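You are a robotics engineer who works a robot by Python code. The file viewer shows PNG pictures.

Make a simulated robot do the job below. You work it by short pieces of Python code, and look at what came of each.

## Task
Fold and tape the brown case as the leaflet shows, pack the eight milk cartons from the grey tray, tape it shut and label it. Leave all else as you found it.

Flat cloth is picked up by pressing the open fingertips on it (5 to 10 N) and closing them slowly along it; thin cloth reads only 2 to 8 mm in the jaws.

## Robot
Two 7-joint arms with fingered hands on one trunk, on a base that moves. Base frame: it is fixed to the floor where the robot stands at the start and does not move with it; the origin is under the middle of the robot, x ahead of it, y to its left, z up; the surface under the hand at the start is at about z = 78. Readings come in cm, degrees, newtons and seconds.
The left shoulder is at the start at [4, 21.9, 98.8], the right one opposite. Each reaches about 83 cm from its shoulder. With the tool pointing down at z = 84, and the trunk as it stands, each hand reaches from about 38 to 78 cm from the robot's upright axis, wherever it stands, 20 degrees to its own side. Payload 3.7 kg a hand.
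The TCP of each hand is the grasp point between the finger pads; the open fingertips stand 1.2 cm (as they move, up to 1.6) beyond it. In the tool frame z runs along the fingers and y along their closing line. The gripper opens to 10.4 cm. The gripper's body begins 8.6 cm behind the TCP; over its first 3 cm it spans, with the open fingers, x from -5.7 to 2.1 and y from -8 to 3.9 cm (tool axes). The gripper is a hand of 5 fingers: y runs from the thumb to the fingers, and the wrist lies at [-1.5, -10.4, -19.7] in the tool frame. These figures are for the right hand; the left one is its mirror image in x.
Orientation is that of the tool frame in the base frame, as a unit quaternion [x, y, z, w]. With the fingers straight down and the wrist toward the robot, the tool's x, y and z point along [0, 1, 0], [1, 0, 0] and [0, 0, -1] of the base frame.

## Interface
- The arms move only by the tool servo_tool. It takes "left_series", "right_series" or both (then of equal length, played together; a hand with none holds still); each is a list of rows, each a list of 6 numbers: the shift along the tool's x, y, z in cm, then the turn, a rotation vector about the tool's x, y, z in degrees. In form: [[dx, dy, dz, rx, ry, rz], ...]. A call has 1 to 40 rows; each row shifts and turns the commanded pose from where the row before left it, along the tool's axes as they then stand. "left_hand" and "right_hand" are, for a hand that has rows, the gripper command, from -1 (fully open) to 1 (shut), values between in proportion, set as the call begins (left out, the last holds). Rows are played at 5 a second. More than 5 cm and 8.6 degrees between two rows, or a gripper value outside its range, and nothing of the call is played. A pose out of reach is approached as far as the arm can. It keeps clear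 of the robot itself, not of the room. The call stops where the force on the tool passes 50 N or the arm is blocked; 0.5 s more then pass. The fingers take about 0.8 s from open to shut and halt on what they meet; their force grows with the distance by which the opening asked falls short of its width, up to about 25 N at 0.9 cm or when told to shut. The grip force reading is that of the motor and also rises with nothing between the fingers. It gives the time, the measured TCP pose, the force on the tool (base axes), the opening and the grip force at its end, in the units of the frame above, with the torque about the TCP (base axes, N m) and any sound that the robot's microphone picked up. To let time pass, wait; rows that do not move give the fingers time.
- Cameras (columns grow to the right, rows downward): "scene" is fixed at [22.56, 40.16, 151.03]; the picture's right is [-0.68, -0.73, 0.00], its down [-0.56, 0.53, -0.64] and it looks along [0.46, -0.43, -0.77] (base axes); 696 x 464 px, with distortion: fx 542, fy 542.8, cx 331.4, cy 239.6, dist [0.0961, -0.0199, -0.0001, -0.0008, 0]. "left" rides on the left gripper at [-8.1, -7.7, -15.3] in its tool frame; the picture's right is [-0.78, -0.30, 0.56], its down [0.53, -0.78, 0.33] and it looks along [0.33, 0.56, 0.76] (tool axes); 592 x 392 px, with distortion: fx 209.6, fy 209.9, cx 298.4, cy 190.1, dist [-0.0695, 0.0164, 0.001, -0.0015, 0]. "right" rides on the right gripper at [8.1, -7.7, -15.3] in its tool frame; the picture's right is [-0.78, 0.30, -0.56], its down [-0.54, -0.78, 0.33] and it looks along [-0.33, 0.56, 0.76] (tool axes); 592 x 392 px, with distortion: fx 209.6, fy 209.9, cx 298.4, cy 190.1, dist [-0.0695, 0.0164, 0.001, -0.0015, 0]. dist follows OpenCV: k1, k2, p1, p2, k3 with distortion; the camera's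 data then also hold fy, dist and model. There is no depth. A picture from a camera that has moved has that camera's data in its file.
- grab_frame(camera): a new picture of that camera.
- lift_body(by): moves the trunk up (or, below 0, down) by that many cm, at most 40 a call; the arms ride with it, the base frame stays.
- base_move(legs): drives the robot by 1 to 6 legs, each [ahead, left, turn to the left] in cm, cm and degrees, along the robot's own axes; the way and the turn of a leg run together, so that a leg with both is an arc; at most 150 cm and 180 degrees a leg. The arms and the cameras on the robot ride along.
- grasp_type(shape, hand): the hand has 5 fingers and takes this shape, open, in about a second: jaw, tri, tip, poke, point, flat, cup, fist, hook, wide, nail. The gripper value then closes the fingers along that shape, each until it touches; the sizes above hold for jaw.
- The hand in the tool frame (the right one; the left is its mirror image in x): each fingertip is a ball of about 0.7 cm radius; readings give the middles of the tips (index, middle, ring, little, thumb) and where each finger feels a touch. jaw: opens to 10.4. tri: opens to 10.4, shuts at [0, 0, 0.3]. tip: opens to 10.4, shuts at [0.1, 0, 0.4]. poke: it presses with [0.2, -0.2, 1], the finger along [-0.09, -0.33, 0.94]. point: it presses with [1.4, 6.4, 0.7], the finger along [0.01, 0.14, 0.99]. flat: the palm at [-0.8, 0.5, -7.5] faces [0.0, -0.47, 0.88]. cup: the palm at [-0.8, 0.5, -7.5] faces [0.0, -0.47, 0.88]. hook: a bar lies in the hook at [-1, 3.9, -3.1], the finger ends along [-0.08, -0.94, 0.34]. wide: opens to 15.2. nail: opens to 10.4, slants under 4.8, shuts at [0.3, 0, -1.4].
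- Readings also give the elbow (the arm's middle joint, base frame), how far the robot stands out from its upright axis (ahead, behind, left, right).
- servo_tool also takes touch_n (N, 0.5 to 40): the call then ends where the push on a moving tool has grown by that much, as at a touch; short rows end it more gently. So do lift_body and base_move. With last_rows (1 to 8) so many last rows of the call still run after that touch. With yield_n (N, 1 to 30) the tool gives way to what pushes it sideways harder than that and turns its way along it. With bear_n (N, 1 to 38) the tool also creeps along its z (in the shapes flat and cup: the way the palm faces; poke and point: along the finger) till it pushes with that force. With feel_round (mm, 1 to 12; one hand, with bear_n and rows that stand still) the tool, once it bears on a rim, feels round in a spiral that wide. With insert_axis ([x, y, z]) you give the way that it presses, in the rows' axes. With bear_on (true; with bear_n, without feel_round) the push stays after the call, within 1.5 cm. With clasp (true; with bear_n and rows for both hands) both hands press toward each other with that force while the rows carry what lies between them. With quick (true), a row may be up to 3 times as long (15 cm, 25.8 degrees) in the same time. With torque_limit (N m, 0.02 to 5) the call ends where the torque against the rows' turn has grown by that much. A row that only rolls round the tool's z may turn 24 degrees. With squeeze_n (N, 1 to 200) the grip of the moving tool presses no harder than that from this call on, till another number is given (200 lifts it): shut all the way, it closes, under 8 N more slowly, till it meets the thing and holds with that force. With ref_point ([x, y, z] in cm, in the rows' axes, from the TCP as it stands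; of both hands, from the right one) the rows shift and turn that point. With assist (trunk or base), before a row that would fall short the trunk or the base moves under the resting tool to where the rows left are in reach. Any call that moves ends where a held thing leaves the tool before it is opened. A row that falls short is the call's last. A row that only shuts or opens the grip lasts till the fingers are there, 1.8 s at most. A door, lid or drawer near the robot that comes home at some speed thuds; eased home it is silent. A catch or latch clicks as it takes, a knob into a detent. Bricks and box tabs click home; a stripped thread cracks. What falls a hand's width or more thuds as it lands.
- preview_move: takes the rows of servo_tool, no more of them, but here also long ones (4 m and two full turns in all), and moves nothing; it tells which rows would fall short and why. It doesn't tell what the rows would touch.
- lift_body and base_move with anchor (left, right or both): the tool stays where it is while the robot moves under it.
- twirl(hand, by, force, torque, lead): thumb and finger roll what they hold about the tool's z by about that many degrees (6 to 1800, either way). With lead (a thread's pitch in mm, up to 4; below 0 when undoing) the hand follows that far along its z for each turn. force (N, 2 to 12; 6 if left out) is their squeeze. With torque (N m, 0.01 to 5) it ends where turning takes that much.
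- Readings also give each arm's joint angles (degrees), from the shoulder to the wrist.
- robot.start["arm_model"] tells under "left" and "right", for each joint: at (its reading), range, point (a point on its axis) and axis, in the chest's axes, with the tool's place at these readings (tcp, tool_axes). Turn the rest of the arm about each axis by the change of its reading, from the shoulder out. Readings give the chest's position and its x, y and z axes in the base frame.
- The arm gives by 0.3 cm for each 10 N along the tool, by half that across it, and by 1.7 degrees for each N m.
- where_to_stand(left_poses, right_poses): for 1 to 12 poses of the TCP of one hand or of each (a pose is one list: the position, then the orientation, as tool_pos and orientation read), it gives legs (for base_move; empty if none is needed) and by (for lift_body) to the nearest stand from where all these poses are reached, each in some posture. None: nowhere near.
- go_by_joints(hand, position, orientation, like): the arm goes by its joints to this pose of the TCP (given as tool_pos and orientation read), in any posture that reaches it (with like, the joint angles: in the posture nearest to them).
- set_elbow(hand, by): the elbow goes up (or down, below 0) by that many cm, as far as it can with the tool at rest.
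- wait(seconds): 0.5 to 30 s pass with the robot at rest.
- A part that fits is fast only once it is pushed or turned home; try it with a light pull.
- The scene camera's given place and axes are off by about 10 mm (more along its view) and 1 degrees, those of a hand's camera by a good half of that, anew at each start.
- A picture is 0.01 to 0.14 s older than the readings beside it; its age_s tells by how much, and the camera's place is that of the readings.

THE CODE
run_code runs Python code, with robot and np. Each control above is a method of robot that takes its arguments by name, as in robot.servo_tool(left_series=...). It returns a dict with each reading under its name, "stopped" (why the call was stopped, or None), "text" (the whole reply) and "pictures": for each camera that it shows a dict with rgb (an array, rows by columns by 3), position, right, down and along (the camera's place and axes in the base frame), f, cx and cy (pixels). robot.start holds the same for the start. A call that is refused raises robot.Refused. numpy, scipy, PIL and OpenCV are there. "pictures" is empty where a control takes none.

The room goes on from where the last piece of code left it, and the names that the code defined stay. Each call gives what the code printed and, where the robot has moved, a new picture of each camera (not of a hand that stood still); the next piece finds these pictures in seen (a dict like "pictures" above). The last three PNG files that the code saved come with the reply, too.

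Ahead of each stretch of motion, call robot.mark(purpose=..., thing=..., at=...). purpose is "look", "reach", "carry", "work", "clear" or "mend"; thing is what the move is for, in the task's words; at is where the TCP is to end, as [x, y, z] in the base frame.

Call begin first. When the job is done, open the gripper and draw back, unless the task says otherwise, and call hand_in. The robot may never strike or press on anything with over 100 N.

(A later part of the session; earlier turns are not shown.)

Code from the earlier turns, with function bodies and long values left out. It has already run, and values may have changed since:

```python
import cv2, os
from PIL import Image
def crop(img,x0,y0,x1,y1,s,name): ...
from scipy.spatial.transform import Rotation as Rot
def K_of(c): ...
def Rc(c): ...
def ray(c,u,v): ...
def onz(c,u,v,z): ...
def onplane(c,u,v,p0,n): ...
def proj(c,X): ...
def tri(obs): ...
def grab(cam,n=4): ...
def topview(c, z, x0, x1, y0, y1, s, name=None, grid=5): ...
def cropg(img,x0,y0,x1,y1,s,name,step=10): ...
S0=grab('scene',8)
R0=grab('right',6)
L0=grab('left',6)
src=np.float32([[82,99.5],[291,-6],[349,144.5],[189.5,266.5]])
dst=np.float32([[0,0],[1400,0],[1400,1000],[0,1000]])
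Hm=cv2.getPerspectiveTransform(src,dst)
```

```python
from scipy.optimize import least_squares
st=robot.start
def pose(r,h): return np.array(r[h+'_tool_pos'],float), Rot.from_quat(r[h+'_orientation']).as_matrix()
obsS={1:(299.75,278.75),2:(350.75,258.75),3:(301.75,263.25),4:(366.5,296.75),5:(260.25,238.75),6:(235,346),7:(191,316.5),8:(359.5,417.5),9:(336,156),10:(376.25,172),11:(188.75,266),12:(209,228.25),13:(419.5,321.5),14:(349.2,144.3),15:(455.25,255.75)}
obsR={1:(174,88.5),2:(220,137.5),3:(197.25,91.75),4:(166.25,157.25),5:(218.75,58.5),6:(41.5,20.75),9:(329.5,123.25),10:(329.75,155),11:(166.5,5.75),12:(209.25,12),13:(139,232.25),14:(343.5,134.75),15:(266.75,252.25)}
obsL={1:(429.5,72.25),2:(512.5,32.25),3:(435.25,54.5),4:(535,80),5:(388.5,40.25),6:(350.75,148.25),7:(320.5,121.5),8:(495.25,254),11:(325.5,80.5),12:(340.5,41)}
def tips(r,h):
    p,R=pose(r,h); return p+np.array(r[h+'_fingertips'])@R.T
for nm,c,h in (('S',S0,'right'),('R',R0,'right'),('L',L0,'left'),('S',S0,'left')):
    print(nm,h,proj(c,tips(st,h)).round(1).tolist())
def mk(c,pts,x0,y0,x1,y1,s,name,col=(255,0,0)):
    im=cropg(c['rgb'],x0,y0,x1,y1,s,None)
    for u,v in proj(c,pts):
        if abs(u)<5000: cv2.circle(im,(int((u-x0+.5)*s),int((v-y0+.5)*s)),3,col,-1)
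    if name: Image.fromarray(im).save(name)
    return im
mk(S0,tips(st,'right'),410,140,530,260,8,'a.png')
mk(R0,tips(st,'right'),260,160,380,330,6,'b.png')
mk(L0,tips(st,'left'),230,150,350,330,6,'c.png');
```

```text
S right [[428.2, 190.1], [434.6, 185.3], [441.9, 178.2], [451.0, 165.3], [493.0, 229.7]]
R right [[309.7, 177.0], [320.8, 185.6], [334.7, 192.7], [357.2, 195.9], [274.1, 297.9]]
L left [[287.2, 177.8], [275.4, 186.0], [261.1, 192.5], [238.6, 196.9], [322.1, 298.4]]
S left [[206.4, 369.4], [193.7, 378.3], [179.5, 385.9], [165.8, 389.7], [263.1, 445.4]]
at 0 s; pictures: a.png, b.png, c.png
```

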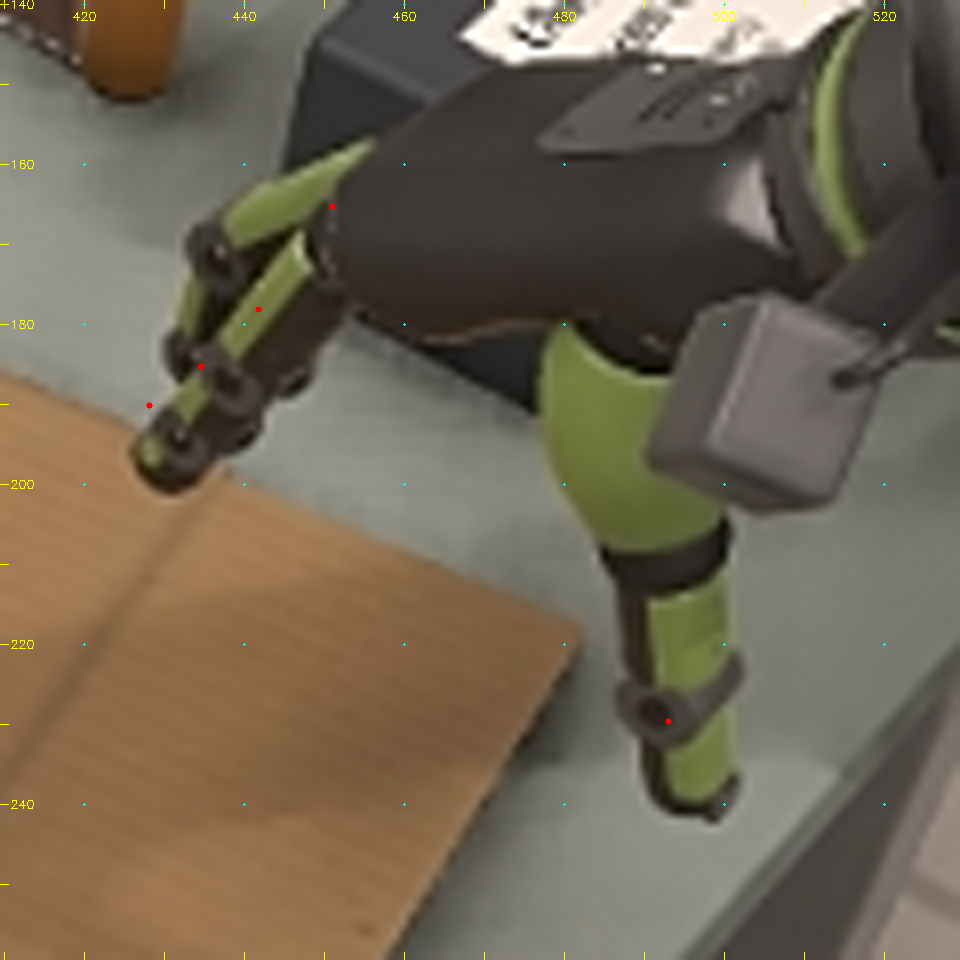

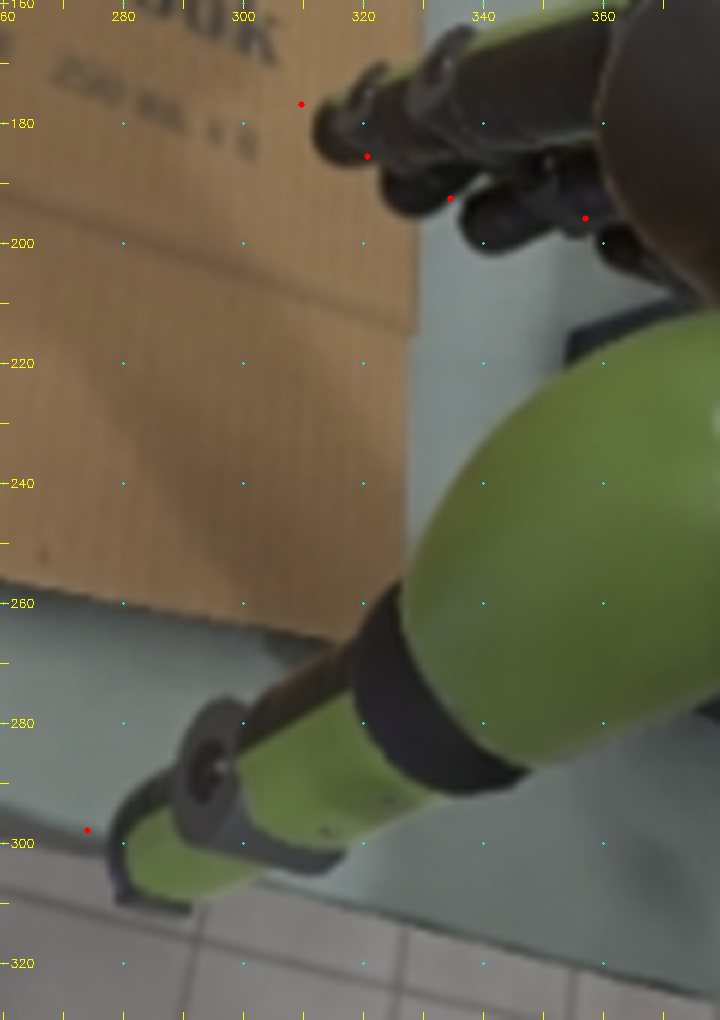

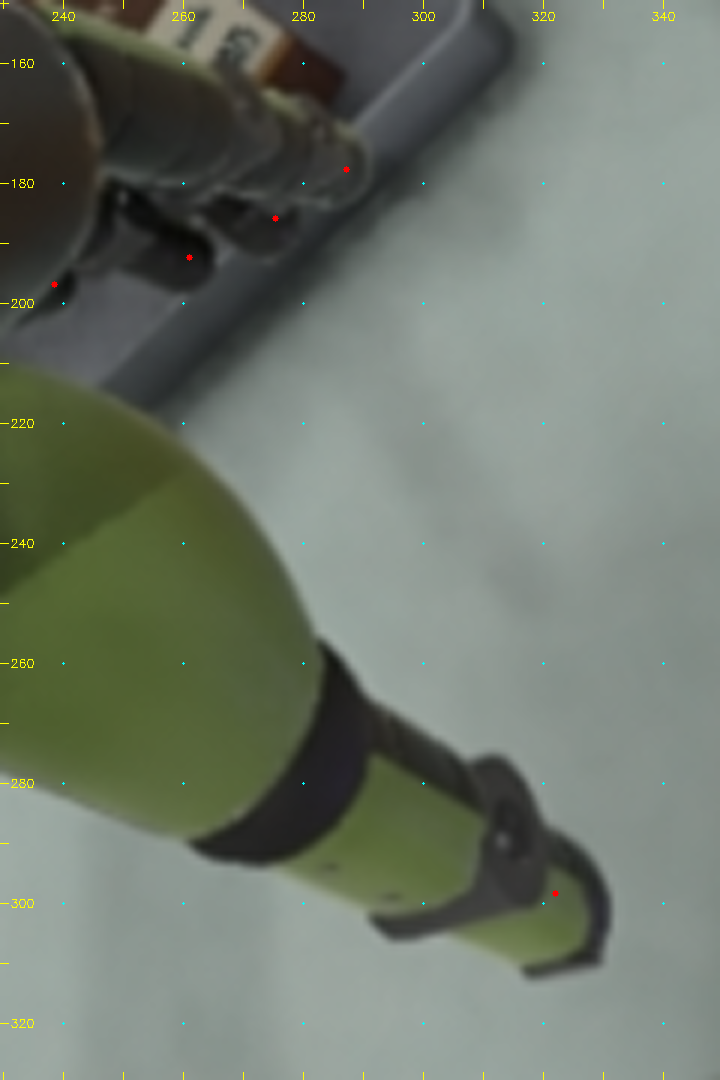

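```python
def corr(c,p):
    # p: 3 shift in camera axes, 3 rotvec(deg) in camera axes
    c2=dict(c); R=Rc(c); 
    c2['position']=np.array(c['position'])+R.T@p[:3]
    R2=(R.T@Rot.from_rotvec(np.radians(p[3:6])).as_matrix()).T
    c2['right'],c2['down'],c2['along']=R2
    return c2
ids=sorted(obsS)
X0={i:tri([(c,*o[i]) for c,o in ((S0,obsS),(R0,obsR),(L0,obsL)) if i in o])[0] for i in ids}
nomR=np.array([[0.6,5.83,0.28],[-1.07,5.9,0.39],[-2.8,5.98,0.0],[0,-5.9,0.22]])
pR,RR=pose(st,'right'); pL,RL=pose(st,'left')
tR=pR+nomR@RR.T; tL=pL+(nomR*[-1,1,1])@RL.T
known=[('R',tR[0],(317.5,181.3),1.2),('R',tR[1],(328.7,189.7),1.2),('R',tR[2],(342,196),1.2),('R',tR[3],(287,299.5),2),
('L',tL[0],(284.5,178.3),1.2),('L',tL[1],(273.3,186.3),1.2),('L',tL[2],(259.3,192.3),1.2),('L',tL[3],(321.5,300),2),
('S',tR[0],(430.5,196.8),1.0),('S',tR[3],(495.2,237),1.2)]
def res(x):
    cs={'S':corr(S0,x[:6]),'R':corr(R0,x[6:12]),'L':corr(L0,x[12:18])}
    X=x[18:].reshape(-1,3); r=[]
    for k,o in (('S',obsS),('R',obsR),('L',obsL)):
        for j,i in enumerate(ids):
            if i in o: r+=list((proj(cs[k],X[j])[0]-o[i])/0.5)
    for k,p,uv,s in known: r+=list((proj(cs[k],p)[0]-uv)/s)
    r+=list(x[:6]/[.7,.7,1.2,.7,.7,.7])+list(x[6:12]/.45)+list(x[12:18]/.45)
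    r.append((X[ids.index(11),2]-78.2)/0.7); r.append((X[ids.index(14),2]-X[ids.index(11),2])/0.1)
    return np.array(r)
x0=np.concatenate([np.zeros(18),np.concatenate([X0[i] for i in ids])])
sol=least_squares(res,x0); print(sol.cost, len(res(x0)))
CAL={'scene':sol.x[:6],'right':sol.x[6:12],'left':sol.x[12:18]}
print({k:v.round(2) for k,v in CAL.items()})
XX=dict(zip(ids,sol.x[18:].reshape(-1,3)))
for i in ids: print(i,XX[i].round(2))
print(res(sol.x).round(1))
```

```text
12.857671283856996 116
{'scene': array([-0.19, -0.13, -1.55,  0.46, -0.34, -0.48]), 'right': array([-0.73, -0.27, -0.6 ,  0.43, -0.36,  0.47]), 'left': array([ 0.03, -0.11,  0.15, -0.22,  0.46,  0.16])}
1 [64.35  9.03 79.12]
2 [ 6.160e+01 -6.000e-02  7.923e+01]
3 [66.51  6.64 79.11]
4 [54.45  3.46 79.16]
5 [75.86  8.47 79.02]
6 [61.91 24.06 78.28]
7 [70.96 25.97 78.24]
8 [41.12 18.01 78.88]
9 [ 82.78 -16.31  78.85]
10 [ 73.7  -18.61  79.23]
11 [79.66 20.78 78.2 ]
12 [81.89 14.51 81.27]
13 [45.52  0.58 79.14]
14 [ 84.07 -21.27  78.19]
15 [ 50.02 -13.66  79.21]
[ 0.2  0.1  0.1 -0.1  1.1  0.3 -1.3 -0.6 -0.9 -1.  -0.   0.8  0.1 -0.3
  0.1 -0.   0.  -0.2 -0.   0.  -0.1  0.5  0.2  0.   0.1  0.1  0.1  0.2
  0.1  0.   0.1 -0.1 -0.1  0.1  0.4 -0.3 -0.4  0.8 -1.   0.4  0.2 -0.3
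 -0.2  0.   0.  -0.   0.3 -0.1  0.3 -0.3  0.  -0.1  0.3 -0.3  0.  -0.1
 -0.1  0.1 -0.1 -0.1 -0.7  0.2  0.2 -0.1  0.8 -0.1  0.4 -0.5 -0.1  0.4
 -0.   0.   0.1 -0.2 -0.1  0.4 -0.1 -0.  -0.3 -0.2  0.1 -0.  -0.1  0.1
  0.1 -0.5  0.   0.  -0.2  0.8 -0.6 -0.2  0.7  0.3 -0.2 -0.4 -0.3 -0.2
 -1.3  0.7 -0.5 -0.7 -1.6 -0.6 -1.3  1.  -0.8  1.   0.1 -0.2  0.3 -0.5
  1.   0.4  0.  -0.1]
at 0 s; pictures: none, as the robot has not moved
```

```python
from scipy.interpolate import PchipInterpolator
from scipy.spatial.transform import Slerp
def unit(a): a=np.array(a,float); return a/np.linalg.norm(a)
def ori(z,y):
    z=unit(z); y=np.array(y,float); y=unit(y-z*np.dot(y,z)); return np.stack([np.cross(y,z),y,z],1)
def rotm(ax,deg): return Rot.from_rotvec(unit(ax)*np.radians(deg)).as_matrix()
Z=np.array([0,0,1.])
ST=dict(st)
def upd(r):
    global ST
    for k,v in r.items():
        if k not in('pictures',): ST[k]=v
    for h in('left','right'):
        if h+'_tool_pos' in r:
            for k in list(ST):
                if k.startswith(h+'_') and k not in r: ST.pop(k)
    return r
def cur(h): return pose(ST,h)
def show(r=None,hs=('left','right'),j=False):
    r=r or ST
    s='t=%s stop=%s'%(r.get('time'),r.get('stopped'))
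    for h in hs:
        s+='\n %s p=%s F=%s T=%s gap=%s g=%s'%(h[0],r[h+'_tool_pos'],r[h+'_wrist_force'],r[h+'_torque'],r[h+'_finger_gap'],r[h+'_grip_force'])
        if j: s+=' q=%s el=%s'%(r[h+'_joint angles'],r[h+'_elbow'])
    std={'stopped','text','time','trunk travel left (down, up)','robot x, y, heading','stands out','chest position','chest axes','pictures','arm_model'}
    for k in r:
        if k not in std and not any(k.endswith(e) for e in('_tool_pos','_orientation','_wrist_force','_torque','_finger_gap','_grip_force','_shape','_fingertips','_joint angles','_elbow')): s+='\n  %s: %s'%(k,r[k])
    print(s)
def torows(p,R,poses):
    rows=[]
    for p2,R2 in poses:
        rows.append([float(a) for a in list(R.T@(np.array(p2)-p))+list(np.degrees(Rot.from_matrix(R.T@R2).as_rotvec()))]); p,R=np.array(p2,float),R2
    return rows
def pathfun(p,R,wps,lin=False):
    Ps=[p]+[np.array(w[0],float) for w in wps]; Rs=[R]
    for w in wps: Rs.append(Rs[-1] if w[1] is None else w[1])
    d=[max(np.linalg.norm(Ps[i+1]-Ps[i]),np.degrees(Rot.from_matrix(Rs[i].T@Rs[i+1]).magnitude())*5/8.6,1e-3) for i in range(len(wps))]
    s=np.r_[0,np.cumsum(d)]
    if lin or len(Ps)<3: fp=lambda t:np.array([np.interp(t,s,np.array(Ps)[:,k]) for k in range(3)])
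    else: fp=PchipInterpolator(s,np.array(Ps))
    fr=Slerp(s,Rot.from_matrix(np.array(Rs)))
    return (lambda t:(np.array(fp(min(t,1)*s[-1])),fr(min(t,1)*s[-1]).as_matrix())),s[-1]
def ease(n,e=True):
    if not e or n<4: return np.arange(1,n+1)/n
    w=np.ones(n); w[0]=.5; w[-1]=.35
    if n>6: w[1]=.85; w[-2]=.7
    return np.cumsum(w)/w.sum()
def okrows(rows): return all(np.linalg.norm(r[:3])<=4.95 and np.linalg.norm(r[3:])<=8.5 for r in rows)
def plan(L=None,R=None,step=3.5,lin=False,e=True,n=None,start=None):
    fs={}; 
    for h,w in(('left',L),('right',R)):
        if w is not None:
            p0,R0_=(start or {}).get(h) or cur(h); fs[h]=(p0,R0_)+pathfun(p0,R0_,w,lin)
    n=n or max(1,int(np.ceil(max(f[3] for f in fs.values())/step+(1 if e else 0)*0.9)))
    while True:
        out={h+'_series':torows(f[0],f[1],[f[2](t) for t in ease(n,e)]) for h,f in fs.items()}
        if all(okrows(v) for v in out.values()): return out
        n+=1
def play(rows,lh=None,rh=None,quiet=False,**kw):
    n=len(next(iter(rows.values()))); i=0
    while i<n:
        a={k:v[i:i+40] for k,v in rows.items()}
        if lh is not None: a['left_hand']=float(lh)
        if rh is not None: a['right_hand']=float(rh)
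        r=upd(robot.servo_tool(**a,**kw)); i+=40
        if r['stopped']: break
    if not quiet: show(r,[k[:-7] for k in rows])
    return r
def go(L=None,R=None,step=3.5,lin=False,e=True,n=None,lh=None,rh=None,start=None,**kw):
    return play(plan(L,R,step,lin,e,n,start),lh,rh,**kw)
def prev(L=None,R=None,**kw):
    rows=plan(L,R,step=4.5,e=False,**kw); r=robot.preview_move(**rows); print(r['text']); return r
def gcmd(gap,full=10.4): return float(np.clip(1-2*gap/full,-1,1))
def cam(name,n=3): return corr(grab(name,n),CAL[name])
def mark(p,t,at): robot.mark(purpose=p,thing=t,at=[float(a) for a in at])
# own kinematics
AM=st['arm_model']
def fk(h,q):
    m=AM[h]; T=np.eye(4); pts=[]; axs=[]
    for i in range(7):
        a=np.array(m['axis'][i]); p=np.array(m['point'][i])
        pts.append(T[:3,:3]@p+T[:3,3]); axs.append(T[:3,:3]@a)
        Ri=rotm(a,q[i]-m['at'][i]); Ti=np.eye(4); Ti[:3,:3]=Ri; Ti[:3,3]=p-Ri@p; T=T@Ti
    return T[:3,:3]@np.array(m['tcp'])+T[:3,3], T[:3,:3]@np.array(m['tool_axes']).T, np.array(pts), np.array(axs)
def chest(): return np.array(ST['chest position']),np.array(ST['chest axes']).T
def ik(h,p,R,q0,ch=None,it=60):
    c,Rch=ch or chest(); p=Rch.T@(np.array(p)-c); R=Rch.T@R; q=np.array(q0,float); lim=np.array(AM[h]['range'])
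    for _ in range(it):
        pp,RR_,pts,axs=fk(h,q); e_=np.r_[p-pp,20*Rot.from_matrix(R@RR_.T).as_rotvec()]
        if np.linalg.norm(e_)<0.02: break
        J=np.vstack([np.cross(axs,pp-pts).T,20*axs.T]); w=np.ones(7)
        for k in range(3):
            Jw=J*w; dq=np.degrees(w*(Jw.T@np.linalg.solve(Jw@Jw.T+1.0*np.eye(6),e_)))
            hit=((q+dq<lim[:,0]+3)&(dq<0))|((q+dq>lim[:,1]-3)&(dq>0))
            if not hit.any(): break
            w[hit]=0.02
        dq*=min(1,15/np.abs(dq).max()); q=np.clip(q+dq,lim[:,0]+2,lim[:,1]-2)
    return q,np.linalg.norm(e_),pts@Rch.T+c
v=unit(XX[3]-XX[4]); v[2]=0; v=unit(v); u=np.cross(v,Z)
Bm=(XX[3]+XX[4])/2; print(u,v,Bm)
for i in(3,4,5,6,7,8,9,10,13): print(i,round((XX[i]-Bm)@u,2),round((XX[i]-Bm)@v,2))
Am=Bm-18.1*u; Cm=Bm+26.2*u
RLa=ori(-Z,u); pLa=Am-7.1*u-1.1*v; pLa[2]=80.0
RRc=rotm(v,22)@ori(-Z,-u); print(RRc.round(2))
pRc=Cm+1.8*u-RRc@np.array([0,-3.8,0.3]); pRc[2]=81.5
print(pLa,pRc)
prev(L=[(pLa,RLa)],R=[(pRc,RRc)])
for h,p,R in(('left',pLa,RLa),('right',pRc,RRc)):
    q,e_,pts=ik(h,p,R,ST[h+'_joint angles']); print(q.round(),e_,pts[3].round(),pts[5].round())
```

```text
[ 0.25476198 -0.96700379  0.        ] [0.96700379 0.25476198 0.        ] [60.48096727  5.04873584 79.13733935]
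3 -0.0 6.23
4 -0.0 -6.23
5 0.61 15.74
6 -18.02 6.22
7 -17.56 15.46
8 -17.47 -15.42
9 26.33 16.12
10 26.24 6.76
13 0.51 -15.6
[[-0.97 -0.24 -0.1 ]
 [-0.25  0.9   0.36]
 [-0.    0.37 -0.93]]
[52.99726126 29.13699324 80.        ] [ 66.74533076 -18.729001    81.5       ]
right hand would fall short: row 6, 7, 8, 9, 10, 11, 12, 13, 14 (row 6: joint 7 at its end (1 is at the shoulder); short by 1.0 cm and 5.0 degrees; no clear posture reaches the last pose from here; it does with the base 20.0 cm ahead and 0.0 to the left; with assist the robot looks for a place from which the rows are in reach)
left fingertips at the last pose, as now bent (base frame): [[53.8, 23.4, 79.7], [55.5, 23.7, 79.6], [57.2, 24.0, 80.0], [58.5, 24.7, 81.9], [51.4, 34.8, 79.9]]
right fingertips at the last pose, as now bent (base frame): [[64.6, -13.6, 83.5], [66.2, -13.0, 83.4], [67.9, -12.7, 83.8], [69.6, -13.2, 85.5], [68.0, -23.9, 79.2]]
[ 58.  43. -30.  75.  88. -97. -55.] 0.003004839095589603 [25. 43. 88.] [ 52.  40. 100.]
[  96.   34. -132.   50. -150.  -64. -126.] 14.64656333497295 [ 31. -38.  99.] [ 58. -36.  86.]
at 0 s; pictures: scene
```

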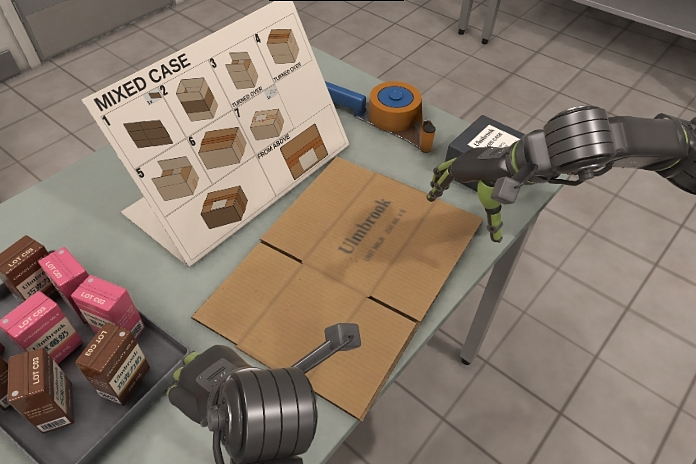

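```python
Sc=corr(S0,CAL['scene']); Rc0=corr(R0,CAL['right']); Lc0=corr(L0,CAL['left'])
print('leg',onz(Sc,466,362,0))
print('table edge',onz(Sc,318,463,78),onz(Sc,500,258,78),onz(Sc,555,190,78),onz(Rc0,403,331,78),onz(Lc0,230,391,78))
print('right edge',onz(Sc,312,45,78),onz(Sc,465,122,78), 'far',onz(Sc,0,205,78),onz(Sc,95,140,78))
for z in(15,25,35):
    print(z,[onz(Rc0,a,b,z).round().tolist() for a,b in((0,345),(60,324),(95,324),(140,350),(155,385))],[onz(Lc0,a,b,z).round().tolist() for a,b in((502,350),(510,320),(555,293),(590,290))])
Image.fromarray(cv2.resize(R0['rgb'],None,fx=2.4,fy=2.4,interpolation=cv2.INTER_CUBIC)).save('a.png')
def sols(h,p,R,ch=None,n=24,seed=0):
    rng=np.random.default_rng(seed); lim=np.array(AM[h]['range']); out=[]
    for i in range(n):
        q0=np.array(ST[h+'_joint angles']) if i==0 else rng.uniform(lim[:,0]*.7,lim[:,1]*.8)
        q,e_,pts=ik(h,p,R,q0,ch,80)
        if e_<0.1: out.append((min((q-lim[:,0]).min(),(lim[:,1]-q).min()),q,pts[3]))
    return sorted(out,key=lambda a:-a[0])
for dx in(0,8,12):
  for yaw in(0,30,45,60):
    ch=(chest()[0]+[dx,0,0],chest()[1])
    Rr=rotm(Z,-yaw)@rotm(v,22)@ori(-Z,-u); pr=Cm+1.8*u-Rr@np.array([0,-3.8,0.3]); pr[2]=80.5
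    f,_=pathfun(cur('right')[0]+[dx,0,0],cur('right')[1],[(pr,Rr)]); q=ST['right_joint angles']
    for t in np.linspace(0.1,1,10): q,e_,pts=ik('right',*f(t),q,ch)
    print(dx,yaw,q.round(),round(e_,2),pts[3].round(),pts[5].round())
```

```text
leg [ 51.98014079 -42.71657873   0.        ]
table edge [40.77344824 25.97750741 78.        ] [ 45.01777696 -19.80047845  78.        ] [ 47.96164258 -40.86375355  78.        ] [ 48.60938699 -46.92313616  78.        ] [37.07721953 58.14200986 78.        ]
right edge [117.75408573 -40.60313246  78.        ] [ 72.51932969 -44.76820241  78.        ] far [114.61015991  37.75200541  78.        ] [120.28229996  16.59802336  78.        ]
15 [[18.0, 18.0, 15.0], [24.0, 11.0, 15.0], [26.0, 4.0, 15.0], [23.0, -11.0, 15.0], [16.0, -20.0, 15.0]] [[18.0, 20.0, 15.0], [24.0, 14.0, 15.0], [27.0, 0.0, 15.0], [25.0, -6.0, 15.0]]
25 [[21.0, 16.0, 25.0], [26.0, 10.0, 25.0], [28.0, 3.0, 25.0], [25.0, -10.0, 25.0], [19.0, -19.0, 25.0]] [[21.0, 21.0, 25.0], [26.0, 15.0, 25.0], [28.0, 3.0, 25.0], [27.0, -3.0, 25.0]]
35 [[23.0, 14.0, 35.0], [28.0, 8.0, 35.0], [30.0, 2.0, 35.0], [27.0, -9.0, 35.0], [22.0, -17.0, 35.0]] [[23.0, 21.0, 35.0], [28.0, 16.0, 35.0], [30.0, 5.0, 35.0], [29.0, 0.0, 35.0]]
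0 0 [  93.   15. -144.   14. -162.  -91. -111.] 6.0 [ 35. -29.  99.] [ 64. -34.  96.]
0 30 [  94.   18. -144.   20. -157.  -73.  -96.] 1.57 [ 34. -31. 100.] [ 63. -35.  95.]
0 45 [ 102.   42. -122.   82. -100.    3. -170.] 8.94 [ 28. -42. 103.] [ 52. -28.  92.]
0 60 [  96.   42. -110.   77.  -97.   14. -170.] 5.27 [ 29. -42. 101.] [ 53. -28.  94.]
8 0 [  90.   15. -145.   10. -161. -105. -110.] 0.63 [ 43. -29.  97.] [ 72. -35.  95.]
8 30 [ 109.   32. -145.   58. -161.  -58. -103.] 0.25 [ 39. -38. 106.] [ 65. -36.  95.]
8 45 [ 107.   51. -125.   97. -101.    5. -170.] 6.9 [ 33. -46. 104.] [ 54. -29.  93.]
8 60 [ 102.   52. -115.   93.  -96.   14. -170.] 3.14 [ 33. -46. 102.] [ 56. -30.  94.]
12 0 [ 100.   24. -145.   37. -162.  -94. -114.] 1.55 [ 45. -34. 102.] [ 73. -35.  94.]
12 30 [ 114.   39. -145.   72. -162.  -52. -105.] 0.91 [ 40. -41. 107.] [ 66. -36.  94.]
12 45 [ 112.   54. -130.  104. -101.    4. -170.] 5.96 [ 35. -47. 105.] [ 56. -30.  93.]
12 60 [ 110.   56. -125.  101.  -94.   10. -170.] 2.17 [ 35. -47. 104.] [ 57. -31.  94.]
at 0 s; pictures: a.png
```

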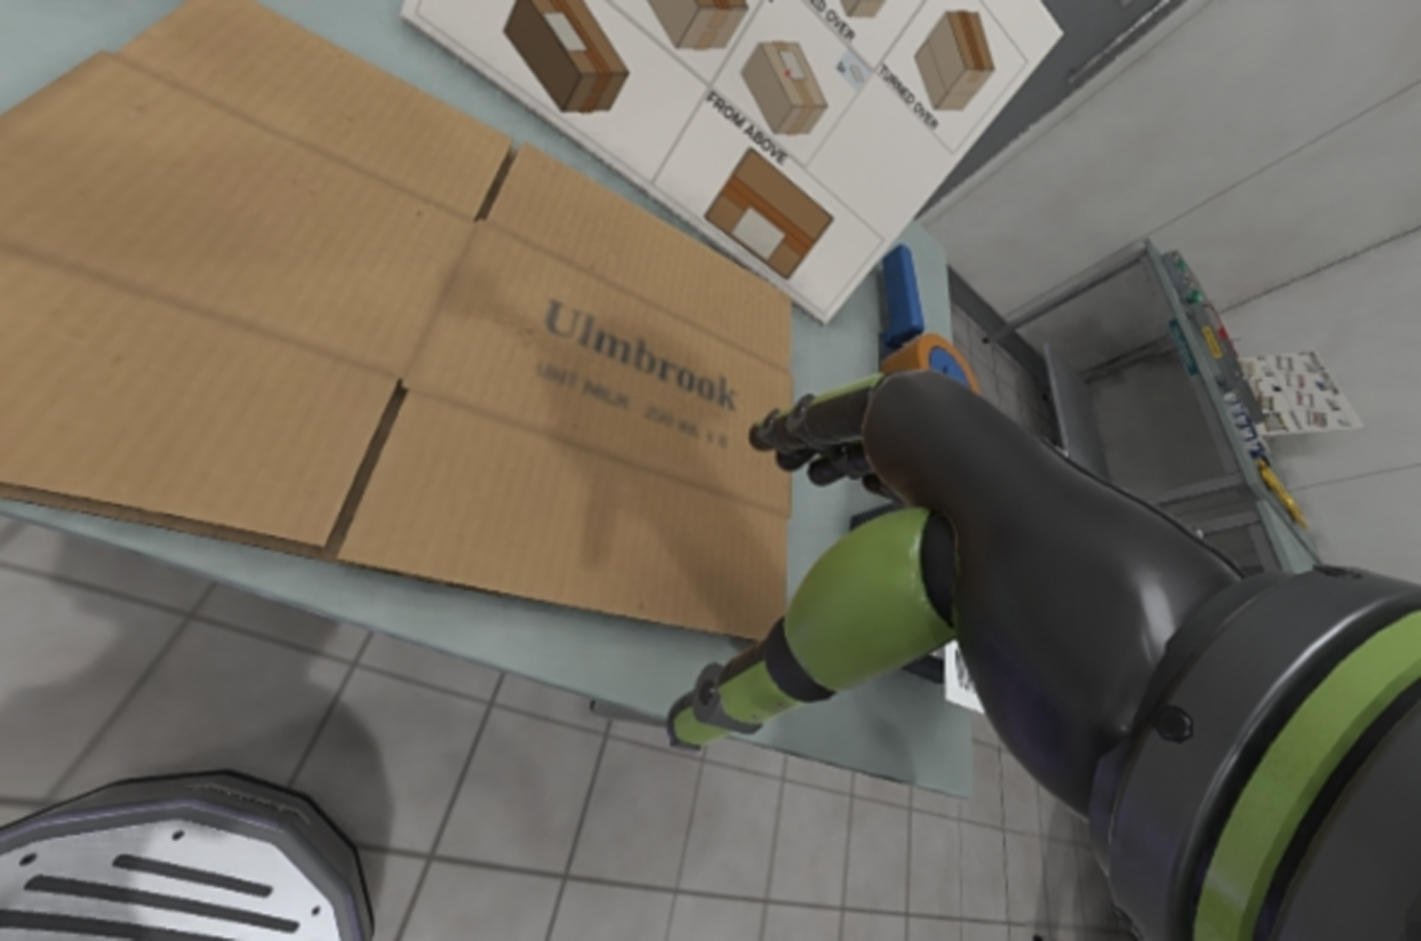

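```python
def natural(h,p,R,ch,q0=None):
    # solutions over the elbow swivel on the q6<0 branch
    out=[]
    for q1,q2,q3 in((20,20,-10),(45,35,-25),(60,50,-45),(85,45,-70)):
        for q7 in(-60,40):
            q,e_,pts=ik(h,p,R,[q1,q2,q3,90,70,-70,q7],ch,100)
            lim=np.array(AM[h]['range'])
            if e_<0.1 and not any(np.abs(q-o[1]).max()<12 for o in out): out.append((round(min((q-lim[:,0]).min(),(lim[:,1]-q).min())),q.round(),pts[3].round(),pts[5].round()))
    return sorted(out,key=lambda a:-a[0])
def chat(x,y,hd,z): return (np.array([x,y,z],float),rotm(Z,hd))
for ch in(chat(14,0,0,98.8),chat(14,0,6,106)):
  print('---')
  for yaw in(0,30):
    Rr=rotm(Z,-yaw)@rotm(v,22)@ori(-Z,-u); pr=Cm+1.8*u-Rr@np.array([0,-3.8,0.3]); pr[2]=80.5
    print(yaw,natural('right',pr,Rr,ch)[:2]); print('  end',natural('right',pr-20*u+17*Z,Rr,ch)[:2])
  print('L',natural('left',pLa,RLa,ch)[:2])
```

```text
---
0 [(19, array([ 73.,  36., -60.,  53., 127., -96., -85.]), array([ 44., -39.,  92.]), array([ 73., -35.,  95.])), (13, array([  67.,   32.,  -43.,   53.,  113., -102.,  -82.]), array([ 44., -38.,  89.]), array([ 73., -35.,  95.]))]
  end [(25, array([ 80.,  17., -43.,  72., 113., -90., -46.]), array([ 48., -30.,  95.]), array([ 67., -16., 112.])), (17, array([ 75.,  11., -30.,  72., 101., -98., -43.]), array([ 49., -27.,  92.]), array([ 67., -16., 112.]))]
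30 [(45, array([ 64.,  49., -55.,  79., 119., -65., -59.]), array([ 38., -45.,  90.]), array([ 65., -36.,  95.])), (42, array([ 55.,  43., -37.,  79., 107., -73., -55.]), array([ 38., -43.,  86.]), array([ 65., -36.,  95.]))]
  end [(50, array([ 83.,  31., -55.,  93.,  99., -65., -15.]), array([ 46., -37.,  97.]), array([ 60., -16., 112.])), (35, array([ 71.,  20., -35.,  93.,  85., -80., -14.]), array([ 47., -32.,  91.]), array([ 60., -16., 112.]))]
L [(34, array([ 44.,  73., -34., 110., 108., -78., -45.]), array([26., 52., 93.]), array([ 52.,  40., 100.])), (34, array([ 66.,  78., -62., 110., 114., -70., -48.]), array([26., 53., 97.]), array([ 52.,  40., 100.]))]
---
0 [(26, array([ 64.,  45., -61.,  58., 129., -89., -92.]), array([ 44., -40.,  96.]), array([ 73., -35.,  95.])), (19, array([ 56.,  41., -41.,  58., 115., -96., -87.]), array([ 43., -39.,  93.]), array([ 73., -35.,  95.]))]
  end [(39, array([ 76.,  34., -56.,  84., 121., -76., -51.]), array([ 48., -35., 100.]), array([ 67., -16., 112.])), (22, array([ 63.,  21., -30.,  84., 101., -93., -44.]), array([ 49., -29.,  94.]), array([ 67., -16., 112.]))]
30 [(48, array([ 40.,  51., -33.,  82., 109., -67., -62.]), array([ 37., -44.,  91.]), array([ 65., -36.,  95.])), (40, array([ 52.,  58., -55.,  82., 124., -57., -68.]), array([ 38., -46.,  96.]), array([ 65., -36.,  95.]))]
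  end [(41, array([ 66.,  37., -45., 103.,  90., -65., -14.]), array([ 46., -37.,  97.]), array([ 60., -16., 112.])), (41, array([ 77.,  44., -62., 103.,  99., -53., -15.]), array([ 46., -40., 102.]), array([ 60., -16., 112.]))]
L [(40, array([ 61.,  67., -65., 104., 108., -66., -53.]), array([ 25.,  52., 100.]), array([ 52.,  40., 100.])), (39, array([ 42.,  61., -40., 104.,  99., -76., -50.]), array([25., 50., 95.]), array([ 52.,  40., 100.]))]
at 0 s; pictures: none, as the robot has not moved
```

```python
RRc=rotm(Z,-20)@rotm(v,22)@ori(-Z,-u); pRc=Cm+2.0*u-RRc@np.array([0,-3.8,0.3]); pRc[2]=80.5
ch=chat(14.15,0,0,105.8)
pre=pRc+[0,0,12]
o=natural('right',pre,RRc,ch); print(o)
qT=o[0][1]; q0=np.array(ST['right_joint angles'])
for t in np.linspace(0,1,11):
    p,R,pts,_=fk('right',q0+(qT-q0)*t); c=np.array([0.15,0,105.8])
    print(round(t,1),(p+c).round(),(p+R@[8.1,-7.7,-15.3]+c).round(),(pts[5]+c).round())
```

```text
[(37, array([ 71.,  46., -55.,  72., 123., -78., -63.]), array([ 41., -44., 100.]), array([ 68., -36., 107.])), (28, array([ 63.,  39., -36.,  72., 110., -87., -59.]), array([ 41., -41.,  96.]), array([ 68., -36., 107.])), (21, array([ 59.,  33., -23.,  72., 100., -94., -57.]), array([ 42., -39.,  93.]), array([ 68., -36., 107.])), (13, array([  56.,   26.,  -11.,   72.,   89., -102.,  -56.]), array([ 43., -36.,  92.]), array([ 68., -36., 107.]))]
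0.0 [ 50. -12.  98.] [ 42.  -4. 113.] [ 39. -14. 118.]
0.1 [45. -4. 98.] [ 42.  -4. 117.] [ 41. -15. 117.]
0.2 [ 42.   2. 105.] [ 45.  -7. 121.] [ 44. -17. 117.]
0.3 [ 43.   3. 115.] [ 50. -12. 123.] [ 45. -19. 116.]
0.4 [ 50.  -1. 124.] [ 56. -19. 121.] [ 47. -21. 115.]
0.5 [ 60.  -8. 126.] [ 60. -24. 115.] [ 49. -23. 114.]
0.6 [ 69. -17. 121.] [ 60. -27. 108.] [ 50. -26. 112.]
0.7 [ 73. -22. 110.] [ 57. -28. 102.] [ 52. -28. 111.]
0.8 [ 71. -24.  99.] [ 52. -28.  99.] [ 53. -31. 110.]
0.9 [ 63. -21.  92.] [ 48. -28. 100.] [ 53. -33. 108.]
1.0 [ 54. -19.  92.] [ 45. -31. 103.] [ 54. -36. 107.]
at 0 s; pictures: none, as the robot has not moved
```

```python
def track(h,poses,ch,q=None,verbose=True):
    q=np.array(q if q is not None else ST[h+'_joint angles'],float)
    pp,RR_,_,_=fk(h,q); p=ch[1]@pp+ch[0]; R=ch[1]@RR_
    for p2,R2 in poses:
        f,s=pathfun(p,R,[(p2,R2)]); worst=0
        for t in np.linspace(0,1,max(3,int(s/6)))[1:]:
            q,e_,pts=ik(h,*f(t),q,ch); worst=max(worst,e_)
        p,R=np.array(p2),R2
        if verbose: print(h[0],np.round(p2),q.round(),round(worst,1),'el',pts[3].round(),'wr',pts[5].round())
    return q
Rmid=ori(-Z,u)
RRc=rotm(v,16)@Rmid; print(RRc.round(2))
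fing=np.array([-0.25,4.3,0.45])
pRc=Cm+2.0*u-RRc@fing; pRc[2]=78.8-(RRc@fing)[2]
print(pRc, pRc+RRc@[0,-4.3,0.3], pRc+RRc@[8.1,-7.7,-15.3])
ch=chat(14.15,0,0,105.8)
track('right',[(pRc+[0,0,8],RRc),(pRc,RRc),(pRc-8*u+14*Z,RRc),(pRc-24*u+17*Z,RRc)],ch);
track('left',[(pLa+[0,0,8],RLa),(pLa,RLa)],ch);
```

```text
[[ 0.97  0.24 -0.07]
 [ 0.25 -0.93  0.27]
 [ 0.   -0.28 -0.96]]
[ 66.88556624 -18.27998675  80.41780839] [ 65.81146007 -14.2029861   81.31467051] [ 73.90701674 -13.13702643  97.24751998]
r [ 67. -18.  88.] [  90.   31.  -82.   87. -108.  111.  -54.] 0.0 el [ 46. -37. 106.] wr [ 64. -14. 110.]
r [ 67. -18.  80.] [  82.   32.  -85.   87. -113.  104.  -52.] 0.0 el [ 46. -37. 102.] wr [ 64. -14. 102.]
r [ 65. -11.  94.] [104.  21. -91.  84. -92. 111. -45.] 0.0 el [ 47. -32. 113.] wr [ 62.  -6. 116.]
r [61.  5. 97.] [111.  -3. -94.  69. -80. 110. -35.] 0.0 el [ 47. -18. 117.] wr [ 58.   9. 119.]
l [53. 29. 88.] [ 33.  63. -13. 110. 101. -91. -41.] 0.0 el [28. 50. 94.] wr [ 52.  40. 108.]
l [53. 29. 80.] [ 20.  61. -13. 109.  95. -83. -49.] 0.0 el [25. 49. 92.] wr [ 52.  40. 100.]
at 0 s; pictures: none, as the robot has not moved
```

```python
RRc=rotm(u,9)@rotm(v,16)@Rmid; print(RRc[:,2].round(2))
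fing=np.array([-1.1,4.3,0.4])
pRc=Cm+2.0*u-RRc@fing; pRc[2]=78.8-(RRc@fing)[2]
assert RRc[0,2]>0
mark('reach','brown case',pRc)
upd(robot.lift_body(by=10)); show()
upd(robot.base_move(legs=[[14,0,0]])); show(); print(ST['robot x, y, heading'],ST['chest position'])
pLa[2]=79.1
go(L=[(pLa+[0,0,9],RLa),(pLa+[0,0,3],RLa)],R=[(pRc+[0,0,10],RRc),(pRc+[0,0,3.5],RRc)],lh=-1,rh=gcmd(7.2),step=4.5)
show(j=True); print(tips(ST,'left').round(1),tips(ST,'right').round(1))
```

```text
[ 0.08  0.3  -0.95]
t=1.8 stop=None
 l p=[48.66, 31.53, 100.56] F=[-0.4, -0.7, -0.1] T=[0.02, -0.01, 0.04] gap=10.35 g=0.1
 r p=[49.84, -12.13, 100.67] F=[0.0, 0.3, 0.0] T=[0.01, -0.02, -0.02] gap=10.37 g=0.1
t=3.9 stop=None
 l p=[62.71, 31.31, 100.7] F=[-0.5, 1.2, -0.1] T=[-0.01, -0.01, -0.03] gap=10.37 g=0.1
 r p=[63.85, -12.1, 100.66] F=[-0.5, 0.3, 0.4] T=[0.0, -0.04, 0.02] gap=10.39 g=0.1
[13.59, -0.05, -0.2] [14.21, 0.11, 108.43]
t=7.5 stop=None
 l p=[52.95, 29.17, 82.24] F=[0.2, 0.7, -0.4] T=[0.06, -0.02, 0.0] gap=10.37 g=0.0
 r p=[67.19, -18.33, 84.06] F=[-0.9, -0.2, 0.1] T=[0.0, -0.02, 0.0] gap=7.35 g=0.0
  left joints allow a turn about the tool's z of: [150.0, -110.0]
  right joints allow a turn about the tool's z of: [240.0, -100.0]
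t=7.5 stop=None
 l p=[52.95, 29.17, 82.24] F=[0.2, 0.7, -0.4] T=[0.06, -0.02, 0.0] gap=10.37 g=0.0 q=[19.9, 61.3, -14.1, 109.0, 94.6, -81.7, -49.2] el=[25.06, 49.5, 95.04]
 r p=[67.19, -18.33, 84.06] F=[-0.9, -0.2, 0.1] T=[0.0, -0.02, 0.0] gap=7.35 g=0.0 q=[85.5, 36.8, -90.2, 96.1, -115.2, 96.1, -44.1] el=[44.67, -39.31, 107.22]
  left joints allow a turn about the tool's z of: [150.0, -110.0]
  right joints allow a turn about the tool's z of: [240.0, -100.0]
[[53.8 23.4 82. ]
 [55.5 23.7 81.9]
 [57.2 24.  82.2]
 [58.6 24.7 84.1]
 [51.4 34.9 82.1]] [[ 69.1 -21.9  82.6]
 [ 67.4 -22.4  82.3]
 [ 65.9 -23.   82.5]
 [ 64.3 -24.   83.4]
 [ 66.  -14.4  84.9]]
at 8 s; pictures: scene, right, left
```

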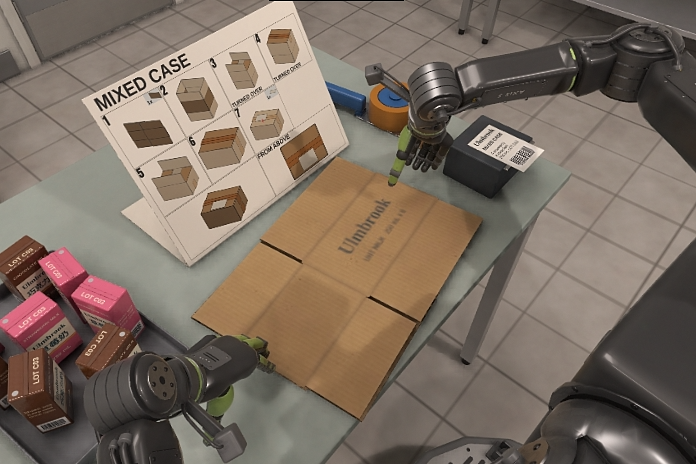

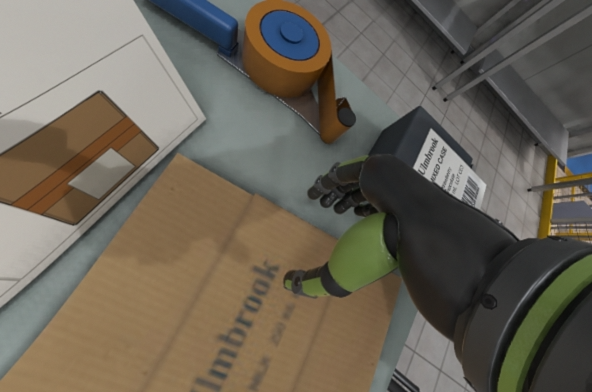

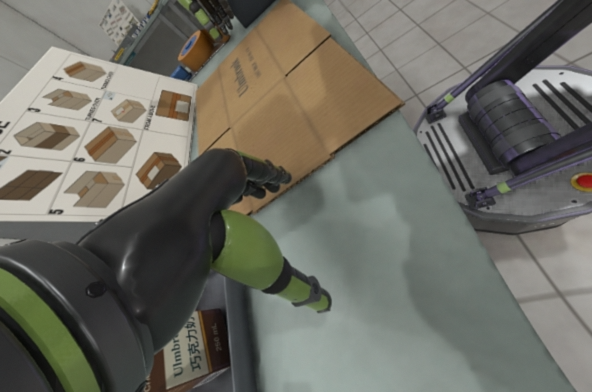

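```python
S1=cam('scene',6); R1=cam('right',8); L1=cam('left',4); ST1=dict(ST)
cropg(R1['rgb'],140,0,380,160,6,'a.png')
cropg(S1['rgb'],420,100,560,210,8,'b.png')
mk(R1,[XX[9],XX[10],XX[14],Cm],160,90,500,260,4,'c.png');
```

```text
at 8 s; pictures: a.png, b.png, c.png
```

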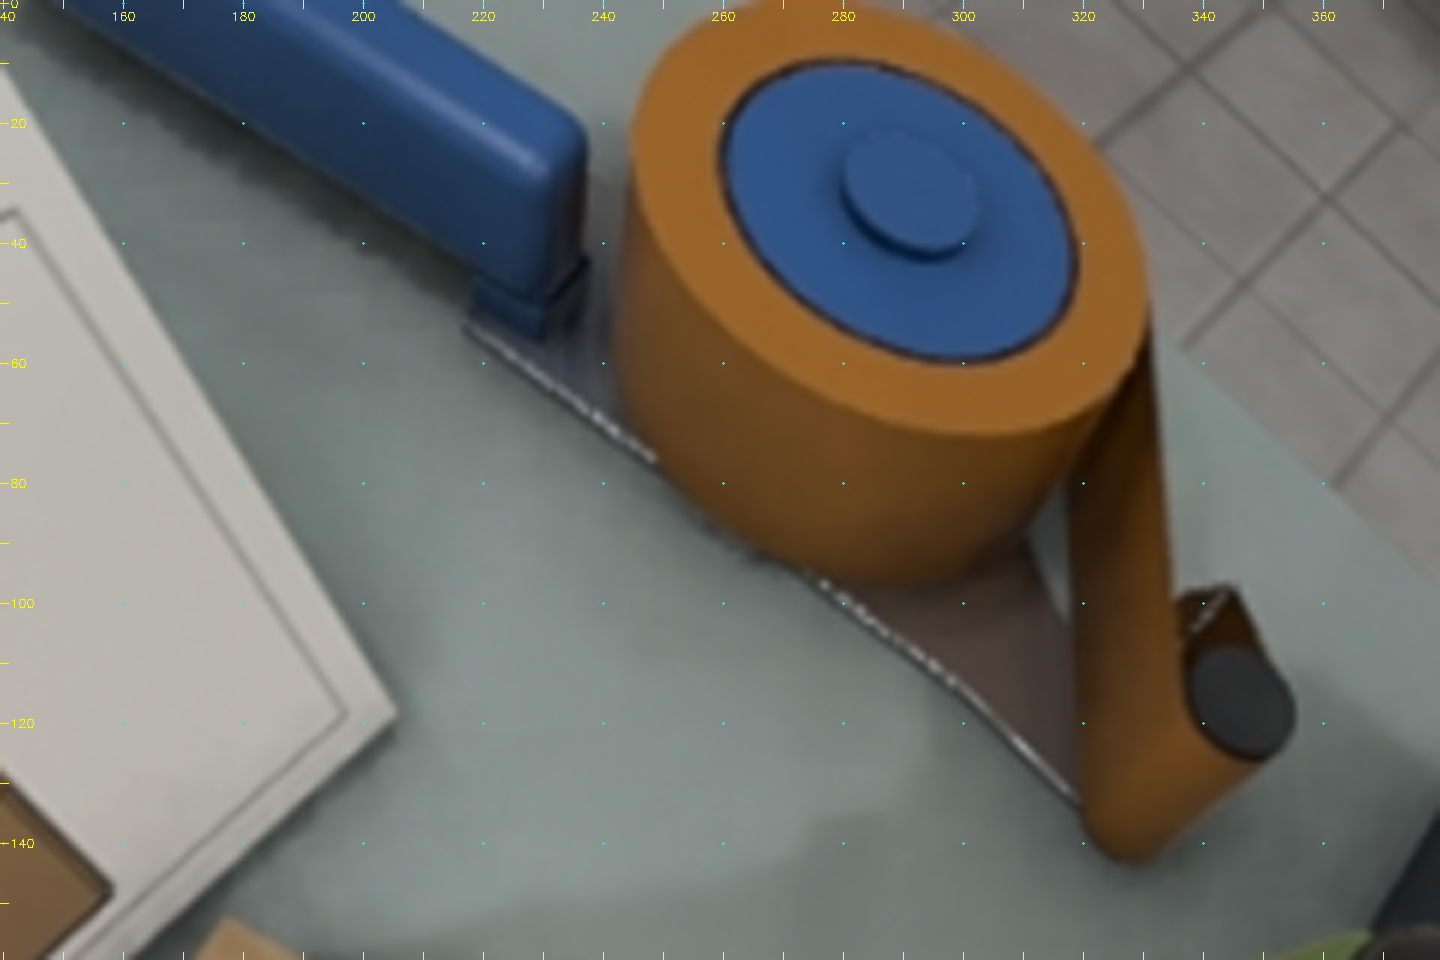

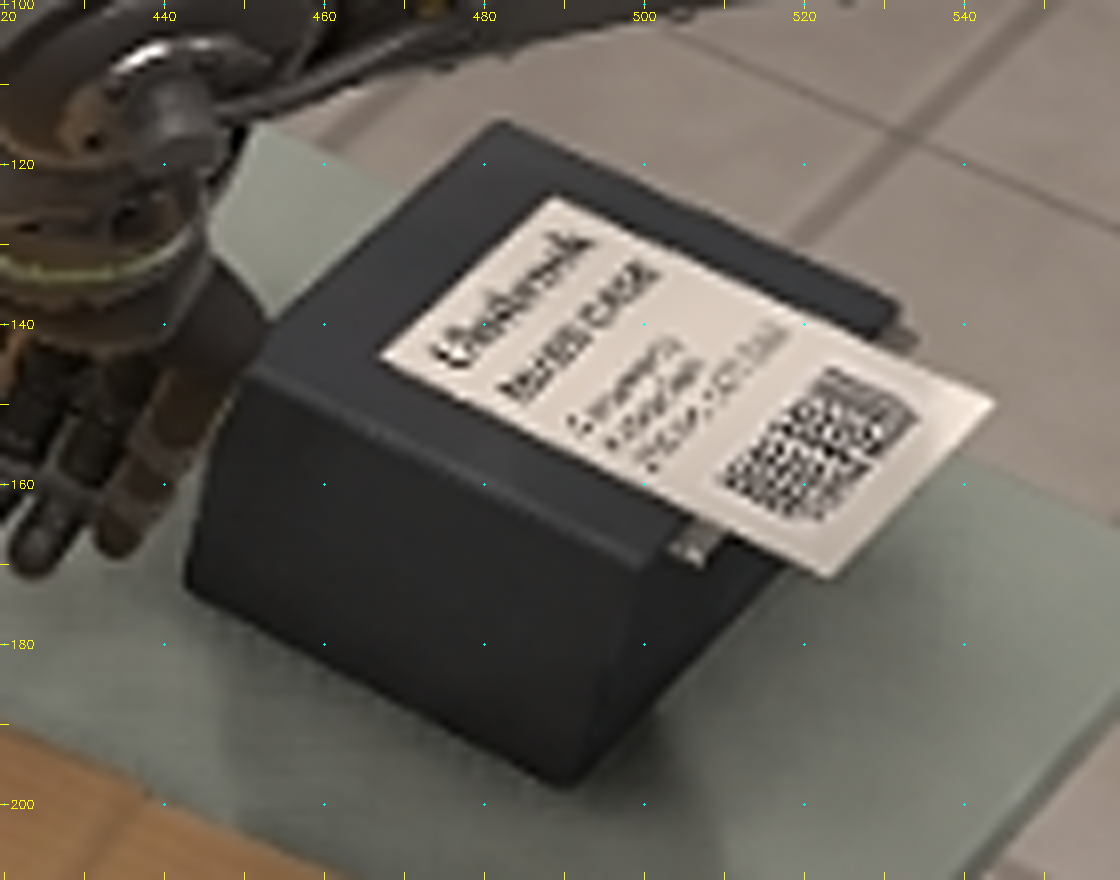

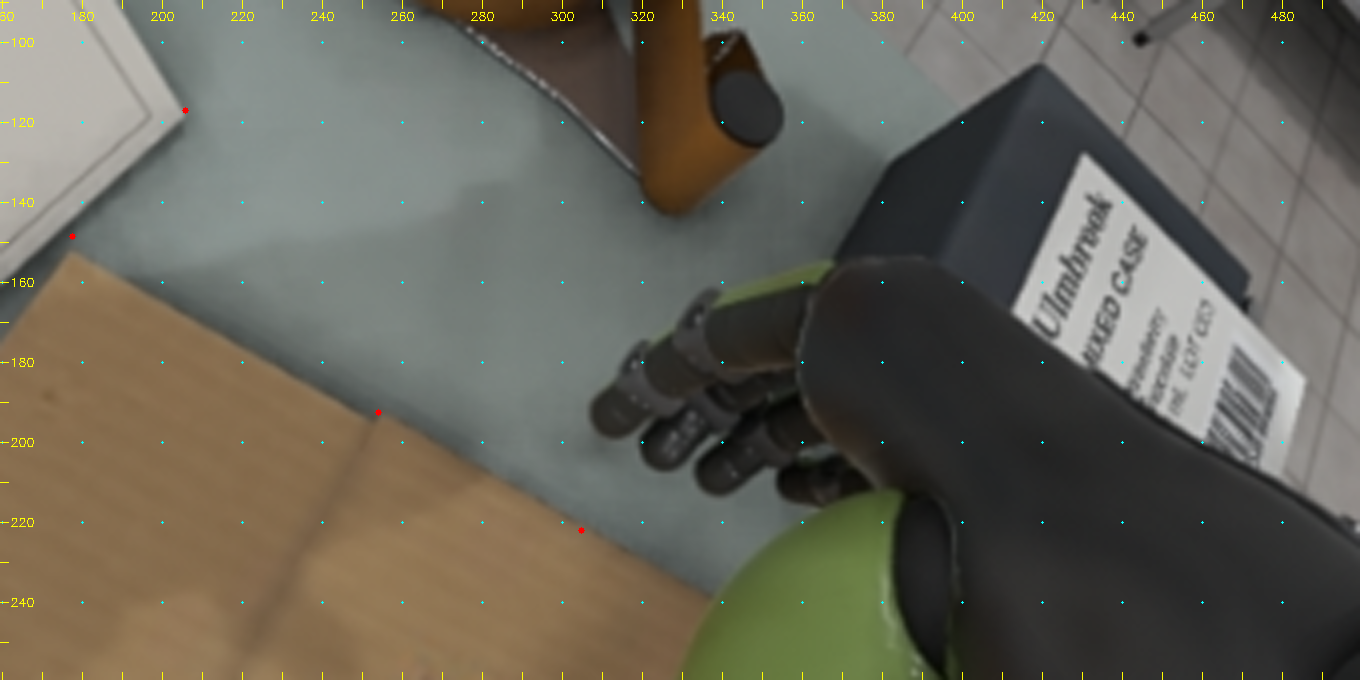

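```python
mark('reach','brown case',pLa)
go(L=[(pLa+[0,0,-0.7],RLa)],R=[(pRc+[0,0,-0.1],RRc)],step=0.5,e=False,touch_n=3)
print(tips(ST,'left').round(2),tips(ST,'right').round(2)); print(ST['text'])
```

```text
t=9.7 stop=stopped in row 8 (left hand): the force on the tool changed by as much as was asked; the commanded pose now lies on the row's line, as far along as the tool got
 l p=[52.94, 29.12, 79.16] F=[0.1, 0.4, 1.1] T=[-0.06, -0.04, 0.0] gap=10.37 g=0.1
 r p=[67.57, -18.06, 81.03] F=[0.4, 0.5, 0.5] T=[-0.01, -0.01, 0.0] gap=7.35 g=0.0
  left_touch: [None, [0.8, 6.15, 1.15], None, None, None]
  left joints allow a turn about the tool's z of: [150.0, -120.0]
  right joints allow a turn about the tool's z of: [240.0, -100.0]
  stopped in row 8 (left hand): the force on the tool changed by as much as was asked; the commanded pose now lies on the row's line, as far along as the tool got
[[53.81 23.39 78.9 ]
 [55.5  23.69 78.81]
 [57.22 24.   79.18]
 [58.6  24.74 81.1 ]
 [51.38 34.83 78.96]] [[ 69.48 -21.64  79.61]
 [ 67.78 -22.11  79.31]
 [ 66.25 -22.74  79.44]
 [ 64.67 -23.79  80.41]
 [ 66.36 -14.11  81.85]]
time: 9.7
left_tool_pos: [52.94, 29.12, 79.16]
left_orientation: [0.991, 0.13, 0.001, 0.001]
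left_wrist_force: [0.1, 0.4, 1.1]
left_torque: [-0.06, -0.04, 0.0]
left_finger_gap: 10.37
left_grip_force: 0.1
left_shape: jaw
left_fingertips: [[-0.64, 5.76, 0.27], [1.07, 5.9, 0.37], [2.82, 6.05, 0.0], [4.34, 5.7, -1.92], [-0.03, -5.92, 0.19]]
left_touch: [-, [0.8, 6.15, 1.15], -, -, -]
left_joint angles: [15.9, 60.3, -14.5, 107.6, 92.6, -78.0, -52.4]
left_elbow: [24.35, 49.15, 93.88]
right_tool_pos: [67.57, -18.06, 81.03]
right_orientation: [0.978, 0.139, 0.059, -0.147]
right_wrist_force: [0.4, 0.5, 0.5]
right_torque: [-0.01, -0.01, 0.0]
right_finger_gap: 7.35
right_grip_force: 0.0
right_shape: jaw
right_fingertips: [[0.69, 4.22, 0.4], [-1.1, 4.25, 0.42], [-2.7, 4.35, -0.01], [-4.32, 4.59, -1.37], [-0.02, -4.2, 0.33]]
right_joint angles: [82.6, 35.6, -91.6, 93.8, -117.5, 92.9, -44.2]
right_elbow: [44.67, -38.6, 105.28]
left joints allow a turn about the tool's z of: [150.0, -120.0]
right joints allow a turn about the tool's z of: [240.0, -100.0]
trunk travel left (down, up): [-32.8, 14.4]
robot x, y, heading: [13.58, -0.05, -0.2]
stands out: [56.7, 38.5, 56.9, 45.3]
chest position: [14.11, 0.21, 108.93]
chest axes: [[1.0, 0.0, -0.0016], [0.0, 1.0, -0.0008], [0.0016, 0.0008, 1.0]]
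stopped in row 8 (left hand): the force on the tool changed by as much as was asked; the commanded pose now lies on the row's line, as far along as the tool got
at 10 s; pictures: scene, right, left
```

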